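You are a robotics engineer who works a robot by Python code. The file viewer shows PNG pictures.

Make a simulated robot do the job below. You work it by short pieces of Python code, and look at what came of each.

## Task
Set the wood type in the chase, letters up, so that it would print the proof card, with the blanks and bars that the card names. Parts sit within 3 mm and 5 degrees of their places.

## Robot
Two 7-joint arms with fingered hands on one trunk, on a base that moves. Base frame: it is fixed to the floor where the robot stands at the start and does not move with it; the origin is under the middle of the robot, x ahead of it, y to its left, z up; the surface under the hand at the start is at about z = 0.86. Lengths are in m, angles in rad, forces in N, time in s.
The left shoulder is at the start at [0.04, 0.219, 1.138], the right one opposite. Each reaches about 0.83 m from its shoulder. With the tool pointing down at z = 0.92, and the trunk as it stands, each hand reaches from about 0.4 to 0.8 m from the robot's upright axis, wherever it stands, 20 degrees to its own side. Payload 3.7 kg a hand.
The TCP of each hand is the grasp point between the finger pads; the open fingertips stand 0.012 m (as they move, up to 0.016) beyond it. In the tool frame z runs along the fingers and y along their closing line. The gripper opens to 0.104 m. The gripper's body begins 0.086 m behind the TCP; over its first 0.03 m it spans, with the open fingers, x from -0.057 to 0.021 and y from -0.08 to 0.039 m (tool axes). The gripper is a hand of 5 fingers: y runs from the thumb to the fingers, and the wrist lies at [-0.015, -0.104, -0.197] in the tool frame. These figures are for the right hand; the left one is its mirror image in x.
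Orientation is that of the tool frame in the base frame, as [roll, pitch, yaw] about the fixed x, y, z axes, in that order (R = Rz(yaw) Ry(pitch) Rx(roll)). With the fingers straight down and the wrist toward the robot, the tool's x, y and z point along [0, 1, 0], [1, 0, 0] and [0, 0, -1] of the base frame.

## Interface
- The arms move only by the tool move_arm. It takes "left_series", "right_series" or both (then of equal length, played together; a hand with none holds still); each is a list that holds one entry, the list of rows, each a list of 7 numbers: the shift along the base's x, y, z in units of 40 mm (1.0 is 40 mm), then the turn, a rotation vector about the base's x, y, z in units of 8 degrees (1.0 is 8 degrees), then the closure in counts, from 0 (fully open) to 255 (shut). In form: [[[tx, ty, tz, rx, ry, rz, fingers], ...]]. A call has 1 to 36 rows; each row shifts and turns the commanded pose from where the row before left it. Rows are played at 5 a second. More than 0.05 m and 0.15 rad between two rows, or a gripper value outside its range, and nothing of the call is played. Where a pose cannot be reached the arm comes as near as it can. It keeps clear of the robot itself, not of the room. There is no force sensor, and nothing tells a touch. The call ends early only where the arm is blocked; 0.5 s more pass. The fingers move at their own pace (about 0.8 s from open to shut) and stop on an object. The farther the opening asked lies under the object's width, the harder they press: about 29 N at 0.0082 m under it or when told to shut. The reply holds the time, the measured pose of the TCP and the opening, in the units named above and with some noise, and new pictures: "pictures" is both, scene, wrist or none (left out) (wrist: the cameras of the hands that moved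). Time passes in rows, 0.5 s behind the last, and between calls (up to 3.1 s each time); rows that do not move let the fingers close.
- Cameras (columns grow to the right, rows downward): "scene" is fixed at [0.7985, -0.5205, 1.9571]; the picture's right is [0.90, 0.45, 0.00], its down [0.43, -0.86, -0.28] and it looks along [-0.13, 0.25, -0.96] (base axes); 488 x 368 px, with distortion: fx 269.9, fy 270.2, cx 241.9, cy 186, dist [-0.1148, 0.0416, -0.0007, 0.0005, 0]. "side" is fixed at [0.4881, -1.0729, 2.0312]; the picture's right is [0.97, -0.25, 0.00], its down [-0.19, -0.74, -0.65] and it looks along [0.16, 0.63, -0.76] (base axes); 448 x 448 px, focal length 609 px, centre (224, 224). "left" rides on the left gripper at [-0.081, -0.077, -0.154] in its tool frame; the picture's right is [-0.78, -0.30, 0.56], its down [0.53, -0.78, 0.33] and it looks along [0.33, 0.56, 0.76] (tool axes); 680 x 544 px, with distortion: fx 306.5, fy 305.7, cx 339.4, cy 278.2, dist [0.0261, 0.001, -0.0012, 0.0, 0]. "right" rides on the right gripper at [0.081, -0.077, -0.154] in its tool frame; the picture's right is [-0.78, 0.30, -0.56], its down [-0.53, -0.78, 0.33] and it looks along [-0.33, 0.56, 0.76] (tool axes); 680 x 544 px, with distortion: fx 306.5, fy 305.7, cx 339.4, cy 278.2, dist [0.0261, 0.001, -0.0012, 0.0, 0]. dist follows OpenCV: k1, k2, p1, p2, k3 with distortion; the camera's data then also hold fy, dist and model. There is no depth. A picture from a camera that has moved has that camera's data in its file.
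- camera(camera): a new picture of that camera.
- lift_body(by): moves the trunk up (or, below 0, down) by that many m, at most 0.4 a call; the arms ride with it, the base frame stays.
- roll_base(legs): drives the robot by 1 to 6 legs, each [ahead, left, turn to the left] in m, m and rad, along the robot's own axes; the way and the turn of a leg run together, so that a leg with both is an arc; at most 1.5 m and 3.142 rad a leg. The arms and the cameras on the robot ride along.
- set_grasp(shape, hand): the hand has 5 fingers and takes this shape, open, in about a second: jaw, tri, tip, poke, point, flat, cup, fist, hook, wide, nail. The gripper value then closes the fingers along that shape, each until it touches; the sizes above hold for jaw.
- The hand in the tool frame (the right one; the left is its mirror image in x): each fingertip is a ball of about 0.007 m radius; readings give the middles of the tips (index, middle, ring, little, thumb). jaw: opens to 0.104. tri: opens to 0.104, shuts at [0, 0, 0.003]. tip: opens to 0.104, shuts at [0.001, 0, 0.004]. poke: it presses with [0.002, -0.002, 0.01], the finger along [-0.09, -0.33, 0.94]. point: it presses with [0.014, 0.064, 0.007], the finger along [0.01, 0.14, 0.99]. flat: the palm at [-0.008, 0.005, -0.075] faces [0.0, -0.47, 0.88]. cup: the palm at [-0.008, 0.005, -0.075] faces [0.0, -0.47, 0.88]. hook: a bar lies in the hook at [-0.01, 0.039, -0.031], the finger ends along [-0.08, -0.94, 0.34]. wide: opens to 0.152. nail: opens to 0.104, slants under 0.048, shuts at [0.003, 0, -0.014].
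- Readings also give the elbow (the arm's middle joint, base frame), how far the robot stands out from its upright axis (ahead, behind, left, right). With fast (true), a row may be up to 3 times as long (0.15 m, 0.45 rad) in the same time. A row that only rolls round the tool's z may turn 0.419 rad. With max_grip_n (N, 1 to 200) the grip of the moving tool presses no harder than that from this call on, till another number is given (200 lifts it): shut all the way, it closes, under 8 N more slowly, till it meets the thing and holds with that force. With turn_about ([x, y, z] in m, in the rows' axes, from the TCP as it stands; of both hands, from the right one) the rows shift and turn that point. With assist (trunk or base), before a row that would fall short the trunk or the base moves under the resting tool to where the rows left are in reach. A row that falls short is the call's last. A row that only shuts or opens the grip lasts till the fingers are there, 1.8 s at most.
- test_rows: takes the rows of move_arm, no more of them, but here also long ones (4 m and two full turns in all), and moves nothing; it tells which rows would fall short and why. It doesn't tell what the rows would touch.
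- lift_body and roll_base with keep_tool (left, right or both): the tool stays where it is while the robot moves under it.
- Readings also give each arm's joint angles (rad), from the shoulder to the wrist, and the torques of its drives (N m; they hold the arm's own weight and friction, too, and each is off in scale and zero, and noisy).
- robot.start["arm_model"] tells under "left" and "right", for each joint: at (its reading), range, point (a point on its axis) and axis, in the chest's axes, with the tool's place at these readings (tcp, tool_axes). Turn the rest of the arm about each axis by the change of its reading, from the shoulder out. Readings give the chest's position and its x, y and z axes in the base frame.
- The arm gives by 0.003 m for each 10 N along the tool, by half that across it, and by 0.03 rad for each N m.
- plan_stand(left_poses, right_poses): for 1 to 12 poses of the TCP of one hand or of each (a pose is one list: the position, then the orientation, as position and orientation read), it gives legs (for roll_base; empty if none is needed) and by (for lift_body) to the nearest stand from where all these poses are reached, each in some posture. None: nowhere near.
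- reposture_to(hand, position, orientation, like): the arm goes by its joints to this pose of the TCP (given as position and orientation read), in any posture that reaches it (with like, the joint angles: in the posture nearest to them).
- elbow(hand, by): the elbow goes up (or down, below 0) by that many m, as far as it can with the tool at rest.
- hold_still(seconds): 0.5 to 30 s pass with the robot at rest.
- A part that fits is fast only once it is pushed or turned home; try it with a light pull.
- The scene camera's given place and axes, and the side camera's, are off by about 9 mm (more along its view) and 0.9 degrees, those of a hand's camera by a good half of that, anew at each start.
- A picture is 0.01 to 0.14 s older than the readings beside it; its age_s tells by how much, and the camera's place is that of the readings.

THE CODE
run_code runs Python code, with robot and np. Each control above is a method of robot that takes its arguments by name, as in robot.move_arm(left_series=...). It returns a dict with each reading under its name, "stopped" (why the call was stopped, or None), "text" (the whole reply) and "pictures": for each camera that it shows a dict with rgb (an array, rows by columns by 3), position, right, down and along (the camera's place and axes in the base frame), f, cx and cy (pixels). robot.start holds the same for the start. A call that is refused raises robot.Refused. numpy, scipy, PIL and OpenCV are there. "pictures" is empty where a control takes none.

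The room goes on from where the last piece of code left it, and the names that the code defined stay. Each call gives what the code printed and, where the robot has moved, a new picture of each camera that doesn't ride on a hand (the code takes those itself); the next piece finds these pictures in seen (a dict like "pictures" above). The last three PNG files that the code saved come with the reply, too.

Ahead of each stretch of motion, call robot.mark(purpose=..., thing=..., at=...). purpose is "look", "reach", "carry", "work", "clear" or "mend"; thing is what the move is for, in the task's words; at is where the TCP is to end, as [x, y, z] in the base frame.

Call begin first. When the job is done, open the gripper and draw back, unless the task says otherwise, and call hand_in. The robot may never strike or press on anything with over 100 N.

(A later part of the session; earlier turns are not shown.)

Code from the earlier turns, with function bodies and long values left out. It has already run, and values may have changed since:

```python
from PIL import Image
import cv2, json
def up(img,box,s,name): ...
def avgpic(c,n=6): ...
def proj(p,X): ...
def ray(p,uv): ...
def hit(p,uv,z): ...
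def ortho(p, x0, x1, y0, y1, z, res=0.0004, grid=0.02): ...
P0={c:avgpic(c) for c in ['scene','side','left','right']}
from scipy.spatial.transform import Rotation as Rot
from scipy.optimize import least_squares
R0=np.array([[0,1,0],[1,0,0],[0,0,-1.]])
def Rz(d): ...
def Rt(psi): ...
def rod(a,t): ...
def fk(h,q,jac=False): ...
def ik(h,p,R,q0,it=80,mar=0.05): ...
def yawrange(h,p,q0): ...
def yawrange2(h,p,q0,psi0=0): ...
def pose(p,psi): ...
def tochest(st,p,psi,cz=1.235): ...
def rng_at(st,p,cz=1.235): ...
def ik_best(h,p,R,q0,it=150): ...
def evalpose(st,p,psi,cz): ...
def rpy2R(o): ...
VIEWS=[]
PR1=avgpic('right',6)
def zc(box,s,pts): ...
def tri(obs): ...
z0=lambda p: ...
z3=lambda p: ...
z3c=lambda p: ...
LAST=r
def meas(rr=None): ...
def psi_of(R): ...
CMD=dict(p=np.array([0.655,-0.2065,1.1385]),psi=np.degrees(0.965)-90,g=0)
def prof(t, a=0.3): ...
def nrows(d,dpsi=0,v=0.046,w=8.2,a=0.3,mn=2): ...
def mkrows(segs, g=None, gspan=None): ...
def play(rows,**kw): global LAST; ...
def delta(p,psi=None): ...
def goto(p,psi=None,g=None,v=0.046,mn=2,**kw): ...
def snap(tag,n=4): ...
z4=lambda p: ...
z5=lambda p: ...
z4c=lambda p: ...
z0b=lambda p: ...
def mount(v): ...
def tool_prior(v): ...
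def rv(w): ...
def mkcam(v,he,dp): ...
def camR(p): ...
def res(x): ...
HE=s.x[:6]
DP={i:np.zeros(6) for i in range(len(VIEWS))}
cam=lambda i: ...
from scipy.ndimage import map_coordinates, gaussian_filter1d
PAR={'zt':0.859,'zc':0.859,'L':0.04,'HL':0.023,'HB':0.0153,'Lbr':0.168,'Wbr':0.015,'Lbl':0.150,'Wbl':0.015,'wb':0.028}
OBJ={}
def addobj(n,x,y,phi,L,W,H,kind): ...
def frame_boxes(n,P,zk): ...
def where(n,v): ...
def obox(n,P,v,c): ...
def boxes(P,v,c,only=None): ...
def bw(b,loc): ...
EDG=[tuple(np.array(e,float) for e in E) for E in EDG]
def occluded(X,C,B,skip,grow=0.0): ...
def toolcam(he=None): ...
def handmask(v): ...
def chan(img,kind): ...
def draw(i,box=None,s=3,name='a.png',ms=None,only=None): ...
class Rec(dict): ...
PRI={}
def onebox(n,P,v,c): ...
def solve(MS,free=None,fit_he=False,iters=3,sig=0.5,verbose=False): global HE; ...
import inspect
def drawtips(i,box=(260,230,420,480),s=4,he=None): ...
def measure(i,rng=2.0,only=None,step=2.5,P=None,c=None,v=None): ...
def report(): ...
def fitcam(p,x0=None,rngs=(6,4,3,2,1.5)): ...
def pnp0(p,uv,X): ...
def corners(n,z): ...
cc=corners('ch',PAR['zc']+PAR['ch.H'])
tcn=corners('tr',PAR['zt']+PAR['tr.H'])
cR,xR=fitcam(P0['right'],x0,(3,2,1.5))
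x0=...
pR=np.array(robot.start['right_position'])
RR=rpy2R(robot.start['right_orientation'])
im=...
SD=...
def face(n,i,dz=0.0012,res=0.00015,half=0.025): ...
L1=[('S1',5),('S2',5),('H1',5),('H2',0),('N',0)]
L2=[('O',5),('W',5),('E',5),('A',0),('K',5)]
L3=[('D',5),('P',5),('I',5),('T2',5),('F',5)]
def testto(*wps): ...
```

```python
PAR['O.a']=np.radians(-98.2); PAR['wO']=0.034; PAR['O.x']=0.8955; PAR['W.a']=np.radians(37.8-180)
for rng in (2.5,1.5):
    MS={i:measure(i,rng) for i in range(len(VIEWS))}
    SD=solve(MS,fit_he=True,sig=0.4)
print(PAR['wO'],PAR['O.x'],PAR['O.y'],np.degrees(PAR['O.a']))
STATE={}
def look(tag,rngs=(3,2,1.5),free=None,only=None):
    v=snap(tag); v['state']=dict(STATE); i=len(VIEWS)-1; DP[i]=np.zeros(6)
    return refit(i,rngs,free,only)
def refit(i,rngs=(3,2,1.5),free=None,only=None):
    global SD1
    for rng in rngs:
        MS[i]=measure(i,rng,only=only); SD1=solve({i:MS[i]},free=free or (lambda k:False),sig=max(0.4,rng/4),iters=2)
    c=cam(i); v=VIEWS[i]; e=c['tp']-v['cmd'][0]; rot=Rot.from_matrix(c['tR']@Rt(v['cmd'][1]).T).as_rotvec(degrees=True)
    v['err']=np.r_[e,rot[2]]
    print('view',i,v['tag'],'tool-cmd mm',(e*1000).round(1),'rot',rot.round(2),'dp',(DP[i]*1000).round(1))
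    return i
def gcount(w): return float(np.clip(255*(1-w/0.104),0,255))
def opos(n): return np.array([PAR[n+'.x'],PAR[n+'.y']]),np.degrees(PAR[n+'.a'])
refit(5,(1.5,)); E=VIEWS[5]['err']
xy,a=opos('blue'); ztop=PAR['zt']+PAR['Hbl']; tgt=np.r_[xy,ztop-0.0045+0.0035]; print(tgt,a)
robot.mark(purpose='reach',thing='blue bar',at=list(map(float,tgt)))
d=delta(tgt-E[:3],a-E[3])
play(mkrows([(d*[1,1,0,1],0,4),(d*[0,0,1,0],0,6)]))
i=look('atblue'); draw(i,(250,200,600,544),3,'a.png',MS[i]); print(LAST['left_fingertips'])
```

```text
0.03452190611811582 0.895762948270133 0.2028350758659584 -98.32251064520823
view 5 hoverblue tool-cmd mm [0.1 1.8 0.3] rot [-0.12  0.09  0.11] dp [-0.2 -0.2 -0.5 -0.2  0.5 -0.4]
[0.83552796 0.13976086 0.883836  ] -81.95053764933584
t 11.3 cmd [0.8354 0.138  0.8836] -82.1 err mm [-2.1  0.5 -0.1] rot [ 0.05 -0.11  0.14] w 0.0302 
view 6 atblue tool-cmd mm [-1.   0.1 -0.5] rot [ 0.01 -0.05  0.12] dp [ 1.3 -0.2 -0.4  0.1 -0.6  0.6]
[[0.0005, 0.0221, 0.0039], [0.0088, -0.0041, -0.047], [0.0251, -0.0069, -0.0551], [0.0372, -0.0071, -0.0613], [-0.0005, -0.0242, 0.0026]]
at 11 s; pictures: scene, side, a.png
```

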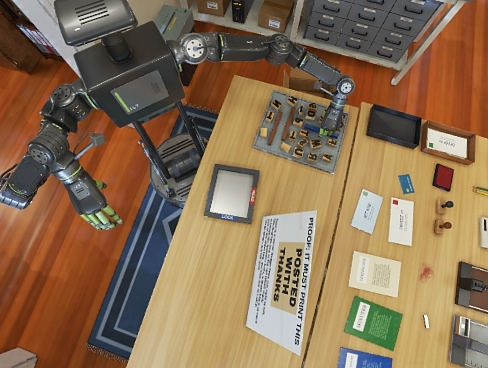

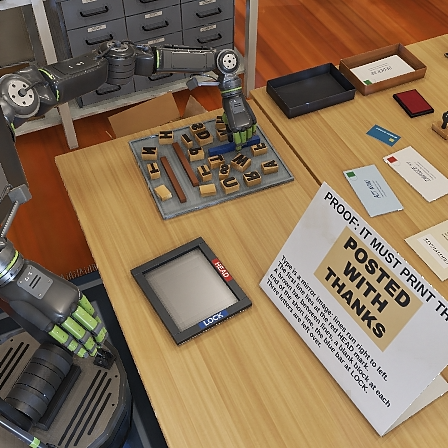

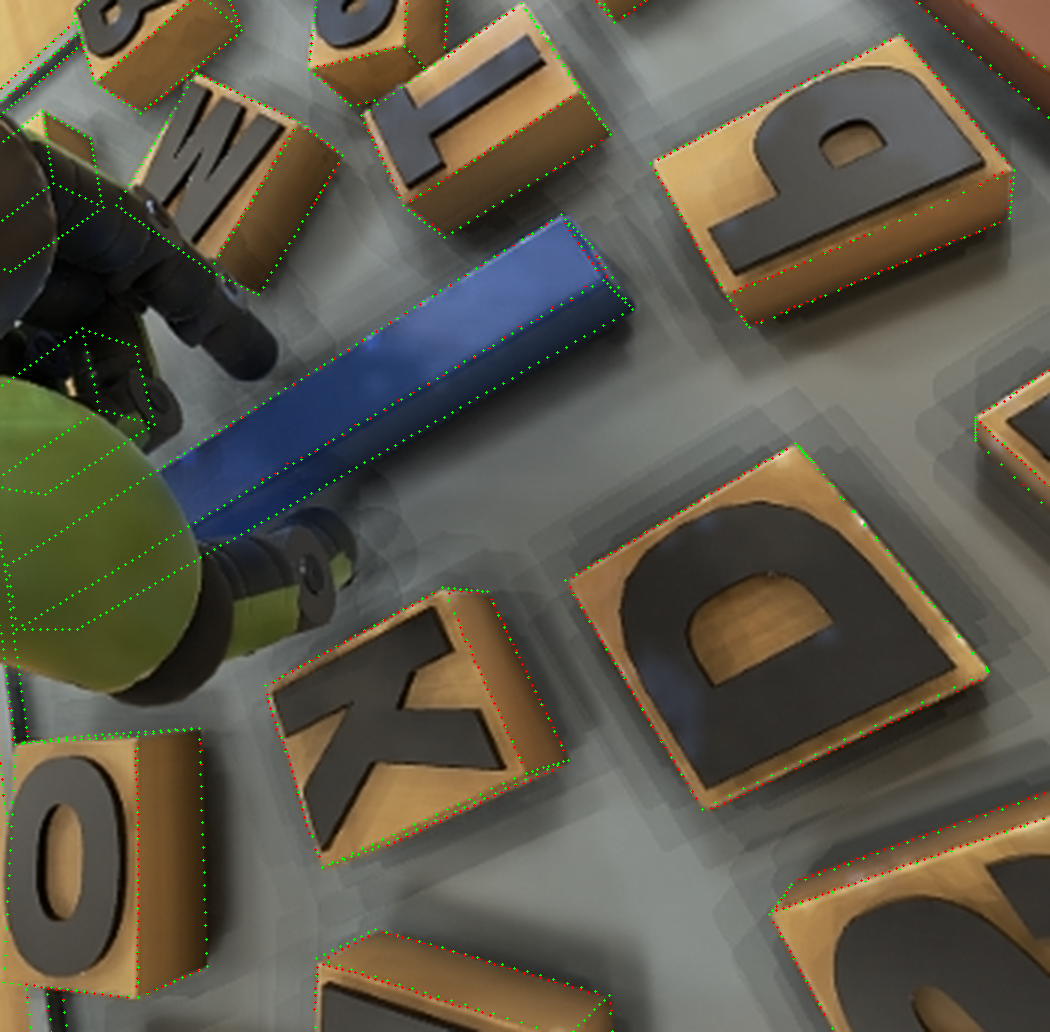

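```python
def sethand(n,i,tag='hand',sz=0.0004,stilt=0.004):
    # in-hand pose from the part's place on the tray and the tool pose of view i
    c=cam(i); v=dict(VIEWS[i]); v['state']={n:'tray'}; b=obox(n,PAR,v,c); Rh=c['tR']@R0.T
    top=Rh.T@(bw(b,np.array([0,0,1.]))-c['tp']); Rl=Rh.T@b[1]; k=n+'@'+tag
    a=np.arctan2(Rl[1,0],Rl[0,0]); w=Rot.from_matrix(Rl@rod(np.array([0,0,1.]),a).T).as_rotvec()
    for s_,x in zip(('.x','.y','.z','.a','.rx','.ry'),(*top,a,w[0],w[1])): PAR[k+s_]=x
    PRI[k+'.z']=(top[2],sz); PRI[k+'.rx']=(w[0],stilt); PRI[k+'.ry']=(w[1],stilt)
    STATE[n]=tag
def showhand(n,tag=None):
    k=n+'@'+(tag or STATE[n]); print(k,'xyz mm',[round(PAR[k+s_]*1000,2) for s_ in('.x','.y','.z')],'a,rx,ry deg',[round(np.degrees(PAR[k+s_]),2) for s_ in('.a','.rx','.ry')],'sd',[round(SD1.get(k+s_,0)*1000,2) for s_ in('.x','.y','.z','.a','.rx','.ry')])
def grip(n,force=10):
    play([[0,0,0,0,0,0,255.]],max_grip_n=force); print(LAST['left_fingertips'][0],LAST['left_fingertips'][4])
    STATE[n]=None; i=look('grip '+n); sethand(n,i,sz=0.001,stilt=0.03); VIEWS[i]['state']=dict(STATE); showhand(n)
    refit(i,(5,3,2,1.5),free=lambda k:k.startswith(n+'@hand')); showhand(n); return i
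robot.mark(purpose='reach',thing='blue bar',at=list(map(float,CMD['p'])))
i=grip('blue'); draw(i,(250,250,520,480),4,'a.png',MS[i]); Image.fromarray(drawtips(i,(270,290,400,420),8)).save('b.png')
```

```text
t 12.8 cmd [0.8354 0.138  0.8836] -82.1 err mm [-2.2  0.8  0.3] rot [-0.02 -0.12  0.19] w 0.0087 
[-0.001, 0.0121, 0.0038] [-0.0001, -0.0131, 0.0033]
view 7 grip blue tool-cmd mm [-1.1  0.4 -0.2] rot [ 0.04 -0.07  0.17] dp [ 1.3 -0.2 -0.5  0.7 -0.6  0.4]
blue@hand xyz mm [np.float64(-1.15), np.float64(1.37), np.float64(1.46)] a,rx,ry deg [np.float64(-0.06), np.float64(-0.08), np.float64(-0.03)] sd [0, 0, 0, 0, 0, 0]
view 7 grip blue tool-cmd mm [-1.1  0.4 -0.2] rot [ 0.04 -0.07  0.16] dp [ 1.3 -0.2 -0.5  0.7 -0.6  0.3]
blue@hand xyz mm [np.float64(0.32), np.float64(1.82), np.float64(1.35)] a,rx,ry deg [np.float64(-0.58), np.float64(0.64), np.float64(0.35)] sd [np.float64(0.57), np.float64(0.25), np.float64(0.94), np.float64(13.14), np.float64(22.75), np.float64(23.28)]
at 13 s; pictures: scene, side, a.png, b.png
```

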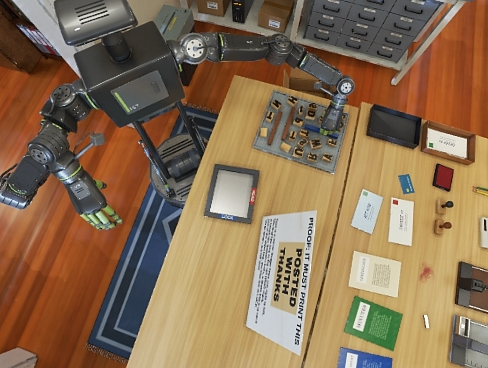

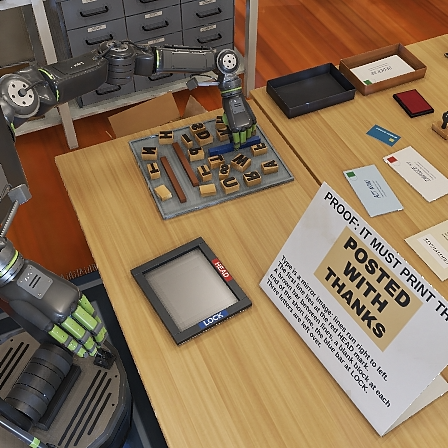

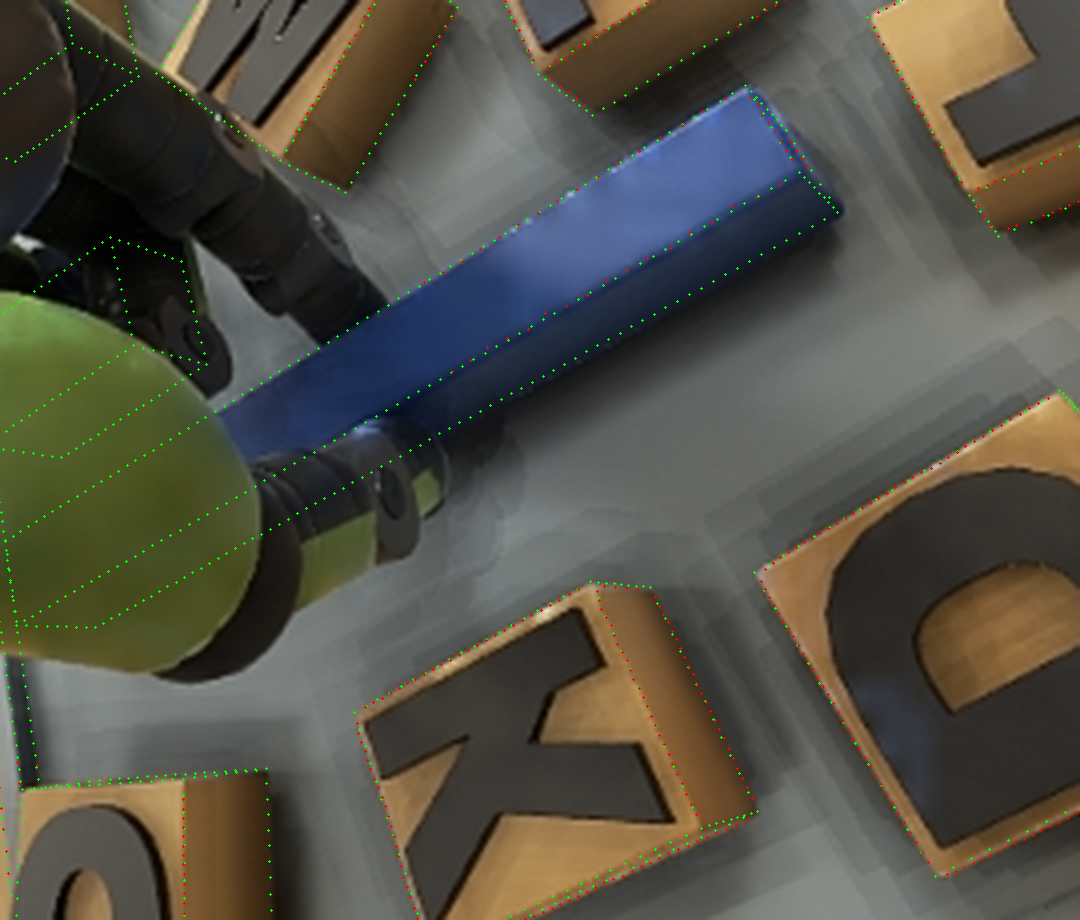

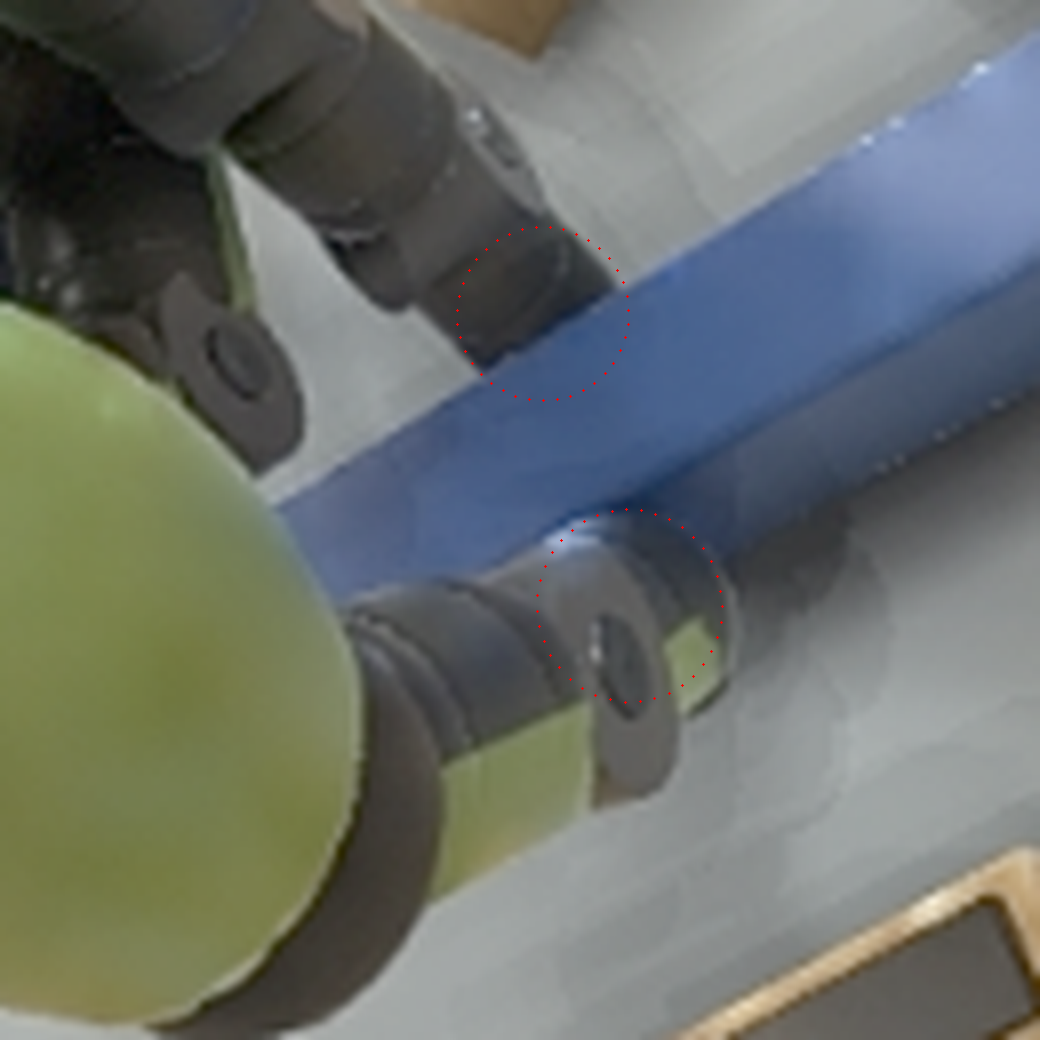

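```python
_chan=chan
def chan(img,kind):
    c=_chan(img,kind)
    return c*2.5 if kind=='blue' else (c*1.5 if kind=='brown' else c)
for v in VIEWS: v.pop('ch_',None)
def chpt(u,v_,z=0):
    return np.array([PAR['ch.x'],PAR['ch.y'],PAR['zc']])+rod(np.array([0,0,1.]),PAR['ch.a'])@[u,v_,z]
robot.mark(purpose='carry',thing='blue bar',at=list(map(float,chpt(0,-0.0865,0.022))))
play(mkrows([(np.array([0,0,0.04,0]),0,4)]))
i=look('lift blue',(4,3,2,1.5),free=lambda k:k.startswith('blue@hand')); showhand('blue'); draw(i,(250,200,560,480),4,'a.png',MS[i]); print(LAST['left_fingertips'])
```

```text
t 14.1 cmd [0.8354 0.138  0.9236] -82.1 err mm [-0.9  0.5  0. ] rot [-0.02 -0.12  0.19] w 0.0083 
view 8 lift blue tool-cmd mm [-0.3  0.5 -0.9] rot [ 0.05 -0.08  0.18] dp [ 0.6  0.6 -0.3  0.6 -0.5  0.1]
blue@hand xyz mm [np.float64(0.39), np.float64(1.68), np.float64(1.44)] a,rx,ry deg [np.float64(-0.98), np.float64(0.14), np.float64(1.57)] sd [np.float64(0.54), np.float64(0.26), np.float64(0.92), np.float64(12.51), np.float64(21.37), np.float64(19.17)]
[[-0.001, 0.0121, 0.0038], [0.0076, -0.0025, -0.0586], [0.0246, -0.0039, -0.0653], [0.0363, -0.0057, -0.0701], [-0.0001, -0.0131, 0.0033]]
at 14 s; pictures: scene, side, a.png
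```

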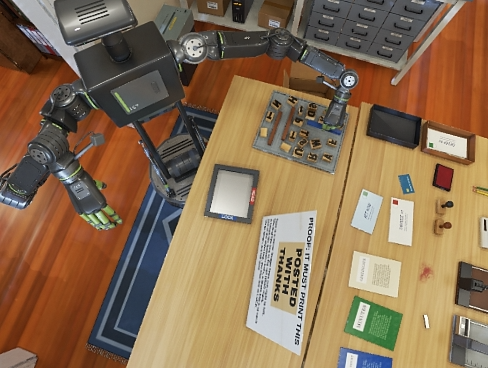

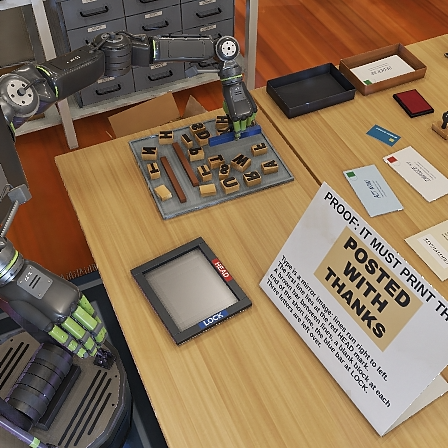

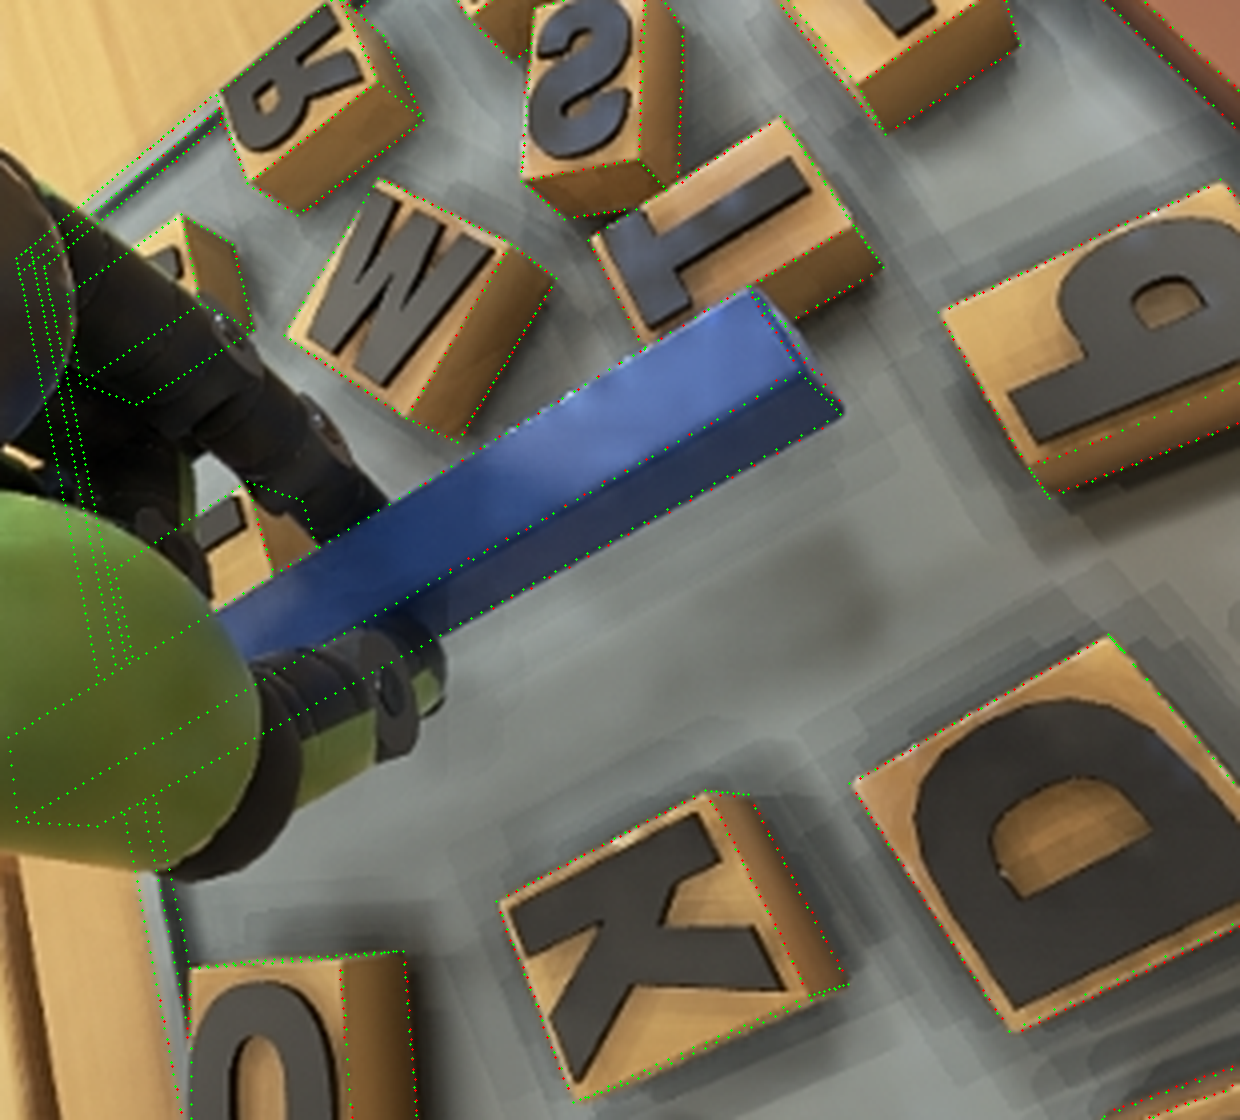

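```python
def tight(n,sz=0.0004,st=0.004):
    k=n+'@'+STATE[n]
    for s_,sg in(('.z',sz),('.rx',st),('.ry',st)): PRI[k+s_]=(PRI[k+s_][0],sg)
tight('blue')
def place_pose(n,u,v_,zb,a=0.0,psi_near=None):
    # tool position and yaw so that the held part's bottom centre is at (u,v,zb) in the chase, turned a deg
    k=n+'@'+STATE[n]; H=PAR[OBJ[n]['H']]
    psi=np.degrees(PAR['ch.a'])+a-np.degrees(PAR[k+'.a'])
    if psi_near is not None: psi+=360*round((psi_near-psi)/360)
    Rl=rv(np.array([PAR[k+'.rx'],PAR[k+'.ry'],0]))
    off=np.array([PAR[k+'.x'],PAR[k+'.y'],PAR[k+'.z']])-Rl@[0,0,H]
    return chpt(u,v_,zb)-Rz(psi)@off,psi
def inchase(n,i):
    b=obox(n,PAR,VIEWS[i],cam(i)); Rc=rod(np.array([0,0,1.]),PAR['ch.a']); p=Rc.T@(b[0]-chpt(0,0,0)); Rl=Rc.T@b[1]
    a=np.degrees(np.arctan2(Rl[1,0],Rl[0,0])); print(n,'in chase u,v,z mm',(p*1000).round(1),'yaw',round(a,2),'tilt u,v',np.degrees(Rl[:2,2]).round(1)); return p,a
p,psi=place_pose('blue',0,-0.0845,0.024,-90); print(p,psi)
d=delta(p,psi); n=nrows(d[:2],d[3])
play(mkrows([(d*[1,1,0,1],0,n),(np.array([0,0,0.012,0]),0,4),(np.array([0,0,d[2]-0.012,0]),n-6,7)]))
i=look('hover blue',(5,3,2,1.5),free=lambda k:k.startswith('blue@hand')); showhand('blue'); inchase('blue',i); draw(i,(250,100,680,544),3,'a.png',MS[i])
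```

```text
[ 0.63920221 -0.37241942  0.90526714] -71.27882752796798
t 18.9 cmd [ 0.6392 -0.3724  0.9053] -71.3 err mm [-2.4  0.5 -0.5] rot [0.09 0.21 0.24] w 0.0088 
view 9 hover blue tool-cmd mm [-2.7  0.9 -0. ] rot [0.07 0.16 0.18] dp [ 0.4  0.1 -0.1  0.1 -0.5 -0.2]
blue@hand xyz mm [np.float64(0.05), np.float64(1.83), np.float64(1.44)] a,rx,ry deg [np.float64(-2.5), np.float64(-0.06), np.float64(-0.01)] sd [np.float64(0.44), np.float64(0.2), np.float64(0.39), np.float64(8.17), np.float64(3.98), np.float64(3.97)]
blue in chase u,v,z mm [ -2.3 -83.   23.9] yaw -91.34 tilt u,v [ 0.2 -0.1]
at 19 s; pictures: scene, side, a.png
```

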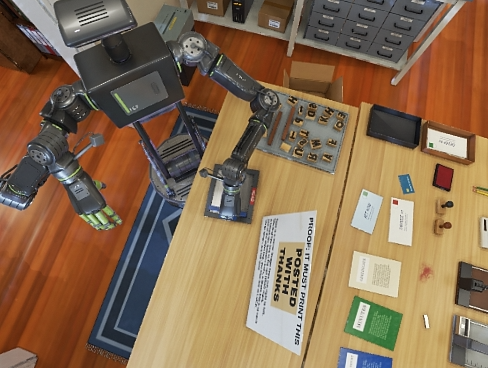

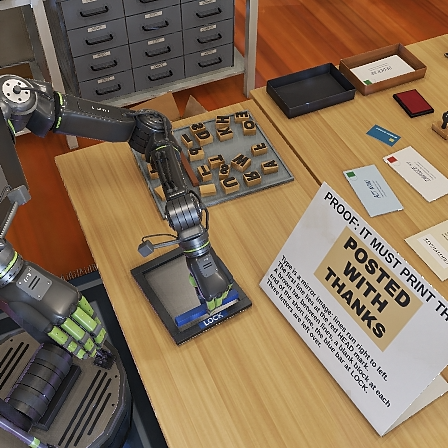

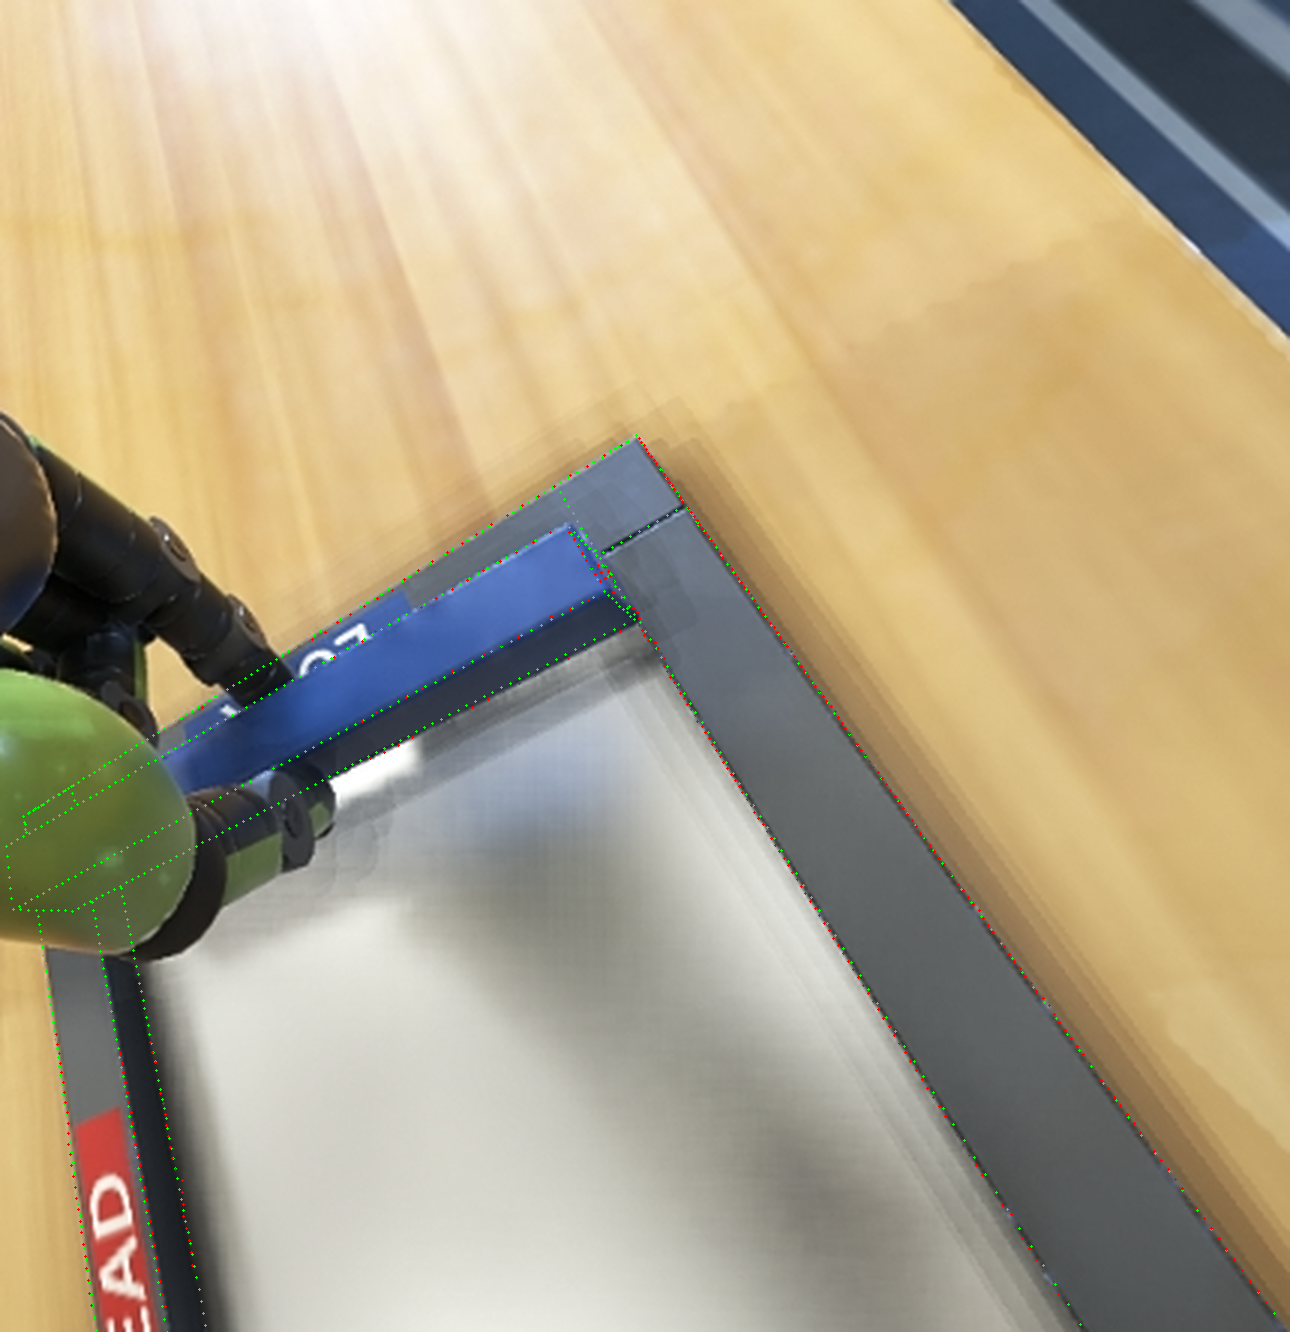

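```python
def newhand(n,i):
    old=n+'@'+STATE[n]; tag='hand%d'%i; k=n+'@'+tag
    for s_ in('.x','.y','.z','.a','.rx','.ry'):
        PAR[k+s_]=PAR[old+s_]
        if old+s_ in PRI: PRI[k+s_]=PRI[old+s_]
    STATE[n]=tag; VIEWS[i]['state']=dict(STATE)
for i in(8,9):
    newhand('blue',i)
def globalfit(rngs=(2,1.5),views=None):
    global SD
    views=views or range(len(VIEWS))
    for rng in rngs:
        for i in views: MS[i]=measure(i,rng)
        SD=solve({i:MS[i] for i in views if MS[i]},fit_he=True,sig=0.4,verbose=True,iters=2)
    report()
for i in(7,8): refit(i,(4,3,2),free=lambda k:k.startswith('blue@hand'))
globalfit()
for t in('hand','hand8','hand9'): showhand('blue',t)
refit(9,(1.5,),free=lambda k:k.startswith('blue@hand')); inchase('blue',9)
draw(9,(380,230,520,370),9,'a.png',MS[9]); draw(9,(255,400,400,544),8,'b.png',MS[9])
```

```text
view 7 grip blue tool-cmd mm [-1.1  0.4 -0.2] rot [ 0.04 -0.07  0.16] dp [ 1.3 -0.2 -0.5  0.7 -0.6  0.3]
view 8 lift blue tool-cmd mm [-0.3  0.5 -0.9] rot [ 0.05 -0.08  0.18] dp [ 0.6  0.6 -0.3  0.6 -0.5  0.1]
n 12386 med|r| 0.139
n 12354 med|r| 0.131
HE [ -6.4   2.2  -5.   -3.6   7.8 -13.3] [0.4 0.4 0.3 0.6 0.6 0.7]
zt=866.28(0.41) zc=864.70(0.56) L=39.99(0.05) HL=19.86(0.09) HB=14.34(0.08) Lbr=169.69(0.35) Wbr=15.54(0.04) Lbl=150.27(0.65) Wbl=14.85(0.10) wb=27.78(0.09) wE=23.62(1.18) wO=34.69(0.39) wF=23.11(0.55) wA=27.20(1.08) wH=32.13(0.19) wK=28.86(0.14) wW=39.94(0.44) wR=30.92(0.41) wS=24.90(0.06) wD=33.08(0.06) wT=25.67(0.09) wU=33.94(0.40) wI=15.92(0.05) wP=26.93(0.09) wN=31.39(0.58) ch.x=614.77(0.37) ch.y=-290.52(0.38) ch.a=310.49(0.98) ch.L=153.10(0.19) ch.W=187.29(0.24) ch.t=19.85(0.06) ch.H=11.58(0.36) tr.x=754.98(0.38) tr.y=112.98(0.39) tr.a=140.80(0.94) tr.L=358.68(0.36) tr.W=298.99(0.32) tr.t=5.65(0.07) tr.H=4.29(0.11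) Hbl=19.03(0.21)
blue@hand xyz mm [np.float64(-0.52), np.float64(1.9), np.float64(1.46)] a,rx,ry deg [np.float64(-0.83), np.float64(-0.07), np.float64(-0.02)] sd [0, 0, 0, 0, 0, 0]
blue@hand8 xyz mm [np.float64(-0.36), np.float64(1.86), np.float64(1.43)] a,rx,ry deg [np.float64(-0.99), np.float64(-0.07), np.float64(-0.0)] sd [np.float64(0.39), np.float64(0.2), np.float64(0.39), np.float64(7.13), np.float64(3.97), np.float64(3.96)]
blue@hand9 xyz mm [np.float64(-0.71), np.float64(2.03), np.float64(1.45)] a,rx,ry deg [np.float64(-2.44), np.float64(-0.07), np.float64(-0.02)] sd [0, 0, 0, 0, 0, 0]
view 9 hover blue tool-cmd mm [-2.9  0.8  0.2] rot [0.07 0.17 0.18] dp [ 0.2  0.   0.1  0.1 -0.3 -0.3]
blue in chase u,v,z mm [ -2.4 -83.   23.1] yaw -91.33 tilt u,v [ 0.2 -0.1]
at 19 s; pictures: a.png, b.png
```

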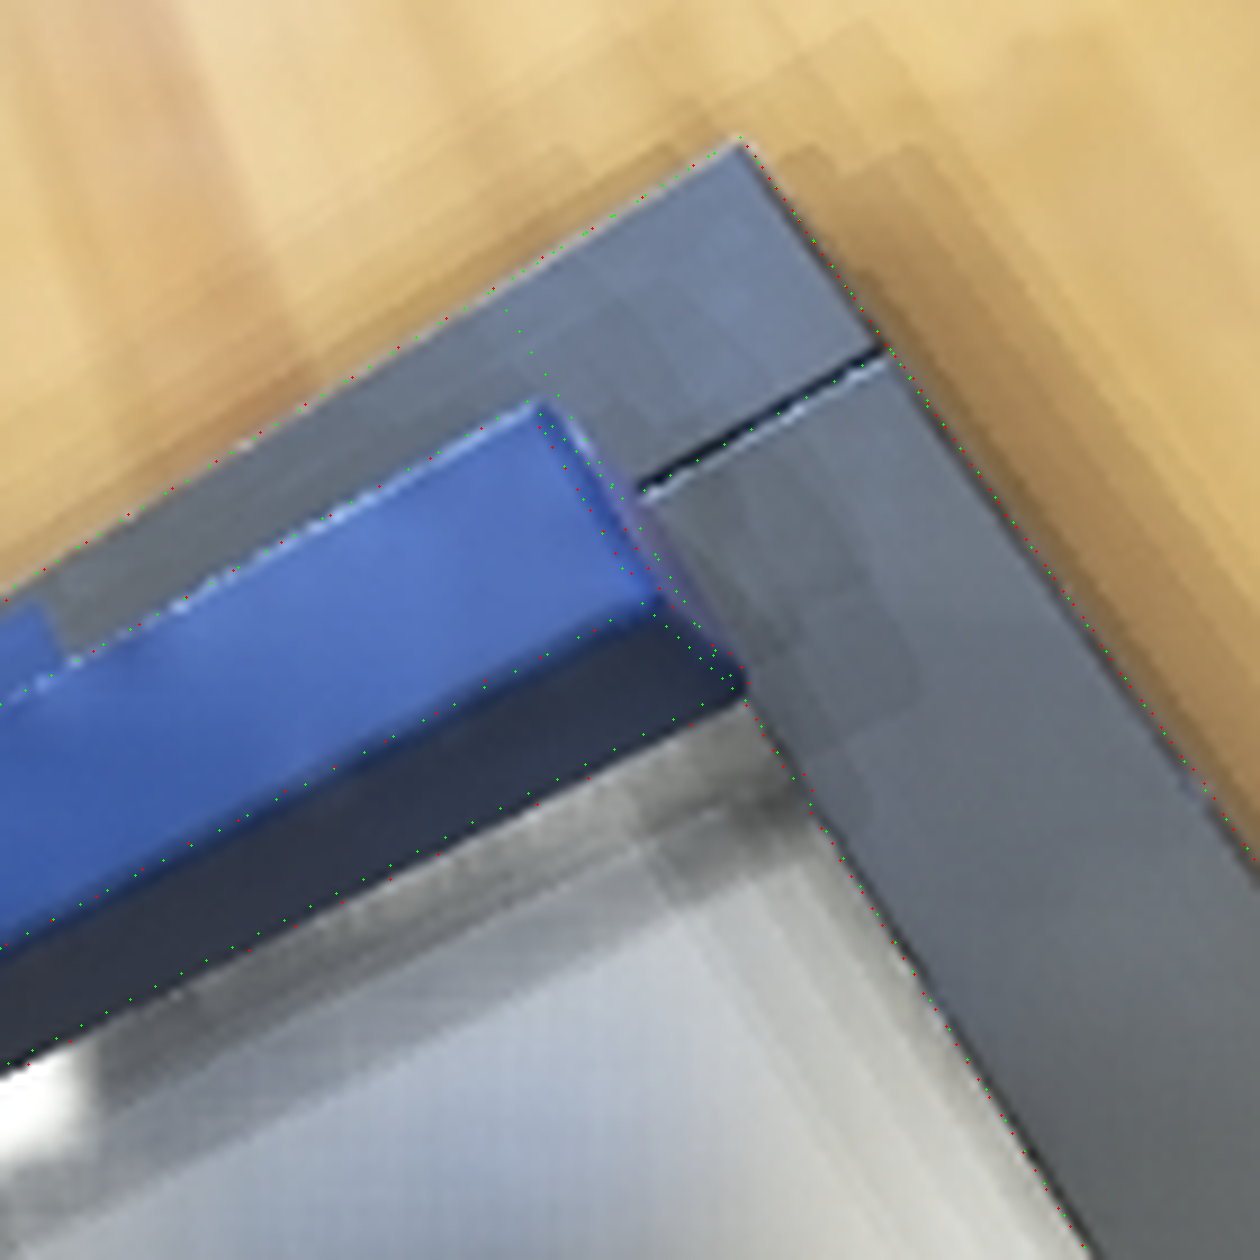

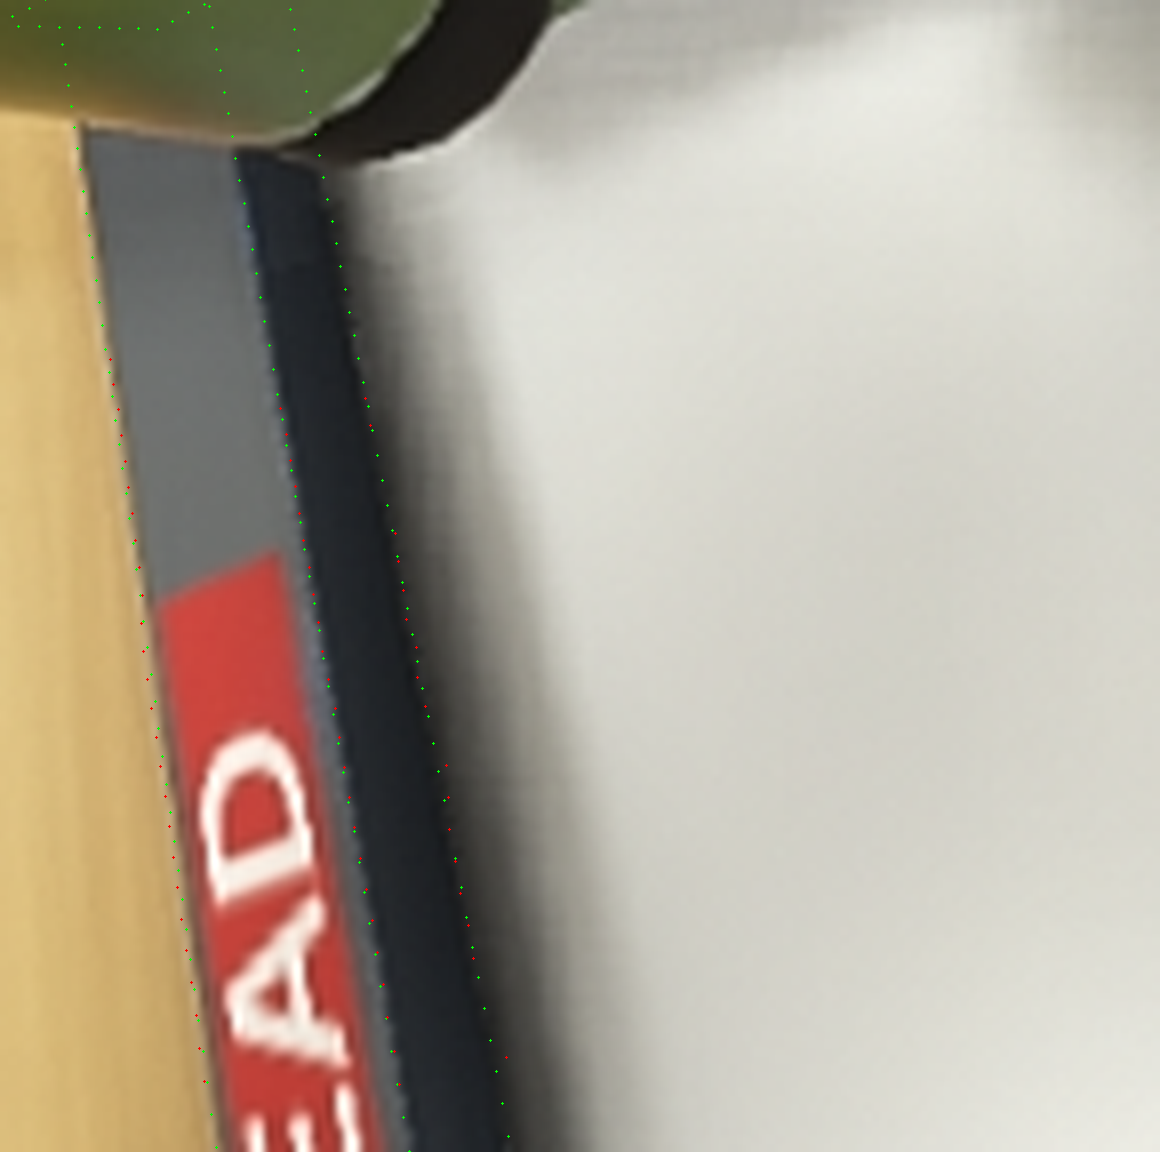

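```python
PRI['Lbl']=(0.151,0.0001); PAR['Lbl']=0.151
def move_rel(du=0,dv=0,dz=0,da=0,n=2,g=None,pre=None):
    d=np.r_[rod(np.array([0,0,1.]),PAR['ch.a'])@[du,dv,dz],da]
    return play(mkrows([(d,0,n)],g))
def lookheld(n,tag,rngs=(3,2,1.5)):
    v=snap(tag); i=len(VIEWS)-1; DP[i]=np.zeros(6); newhand(n,i)
    refit(i,rngs,free=lambda k:k.startswith(n+'@'+STATE[n])); showhand(n); return (i,*inchase(n,i))
move_rel(0.00265,-0.0012,-0.0096,1.33,n=3)
i,p,a=lookheld('blue','low blue')
draw(i,(380,220,520,360),9,'a.png',MS[i])
```

```text
t 19.9 cmd [ 0.6421 -0.3728  0.8957] -69.9 err mm [-0.3  0.5 -0.6] rot [ 0.2   0.38 -0.17] w 0.0089 
view 10 low blue tool-cmd mm [-1.1 -0.5  0.1] rot [ 0.25  0.31 -0.13] dp [-0.1 -0.5  1.2  0.3 -0.5  0.5]
blue@hand10 xyz mm [np.float64(-0.85), np.float64(1.99), np.float64(1.47)] a,rx,ry deg [np.float64(-0.57), np.float64(-0.08), np.float64(-0.03)] sd [np.float64(0.36), np.float64(0.23), np.float64(0.39), np.float64(6.65), np.float64(3.98), np.float64(3.96)]
blue in chase u,v,z mm [  1.6 -85.8  13.5] yaw -88.44 tilt u,v [ 0.3 -0.3]
at 20 s; pictures: scene, side, a.png
```

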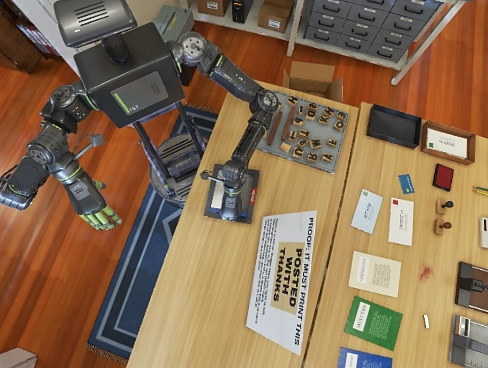

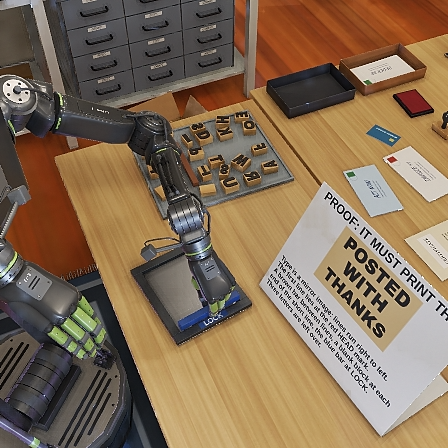

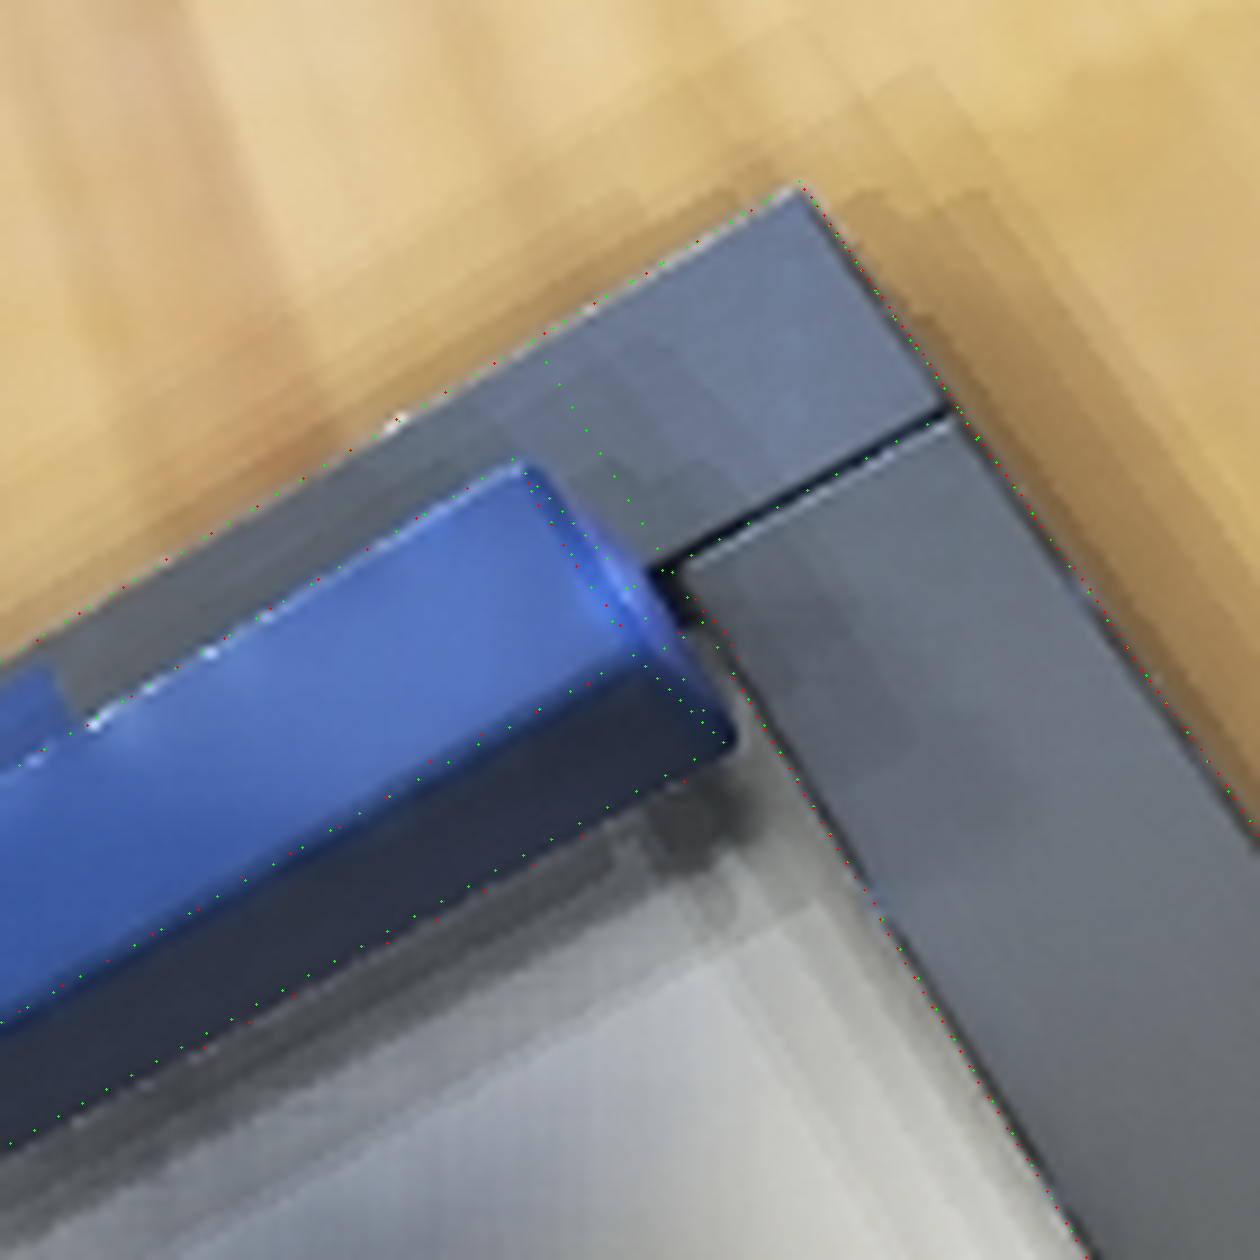

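```python
def hold(s=0.5):
    global LAST
    LAST=robot.hold_still(seconds=s); p,R=meas(); print('t',LAST['t'],'err',((p-CMD['p'])*1000).round(1),'chest',LAST['chest position'])
for k in range(2):
    hold(0.6); i,p,a=lookheld('blue','hold blue')
draw(i,(380,220,520,360),9,'a.png',MS[i])
```

```text
t 20.5 err [-0.5  0.4 -0.6] chest [0.1539, -0.1432, 1.2238]
view 11 hold blue tool-cmd mm [-1.3 -0.6  0.1] rot [ 0.24  0.3  -0.16] dp [-0.1 -0.5  1.2  0.3 -0.6  0.4]
blue@hand11 xyz mm [np.float64(-0.78), np.float64(2.03), np.float64(1.48)] a,rx,ry deg [np.float64(-0.62), np.float64(-0.08), np.float64(-0.03)] sd [np.float64(0.36), np.float64(0.24), np.float64(0.39), np.float64(6.67), np.float64(3.98), np.float64(3.97)]
blue in chase u,v,z mm [  1.4 -85.9  13.5] yaw -88.52 tilt u,v [ 0.3 -0.3]
t 21.1 err [-0.5  0.4 -0.5] chest [0.154, -0.1432, 1.2238]
view 12 hold blue tool-cmd mm [-1.3 -0.6  0.2] rot [ 0.24  0.3  -0.15] dp [-0.1 -0.4  1.2  0.4 -0.6  0.5]
blue@hand12 xyz mm [np.float64(-0.79), np.float64(2.01), np.float64(1.47)] a,rx,ry deg [np.float64(-0.61), np.float64(-0.08), np.float64(-0.03)] sd [np.float64(0.37), np.float64(0.24), np.float64(0.39), np.float64(6.87), np.float64(3.98), np.float64(3.97)]
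blue in chase u,v,z mm [  1.4 -85.9  13.6] yaw -88.49 tilt u,v [ 0.3 -0.3]
at 21 s; pictures: scene, side, a.png
```

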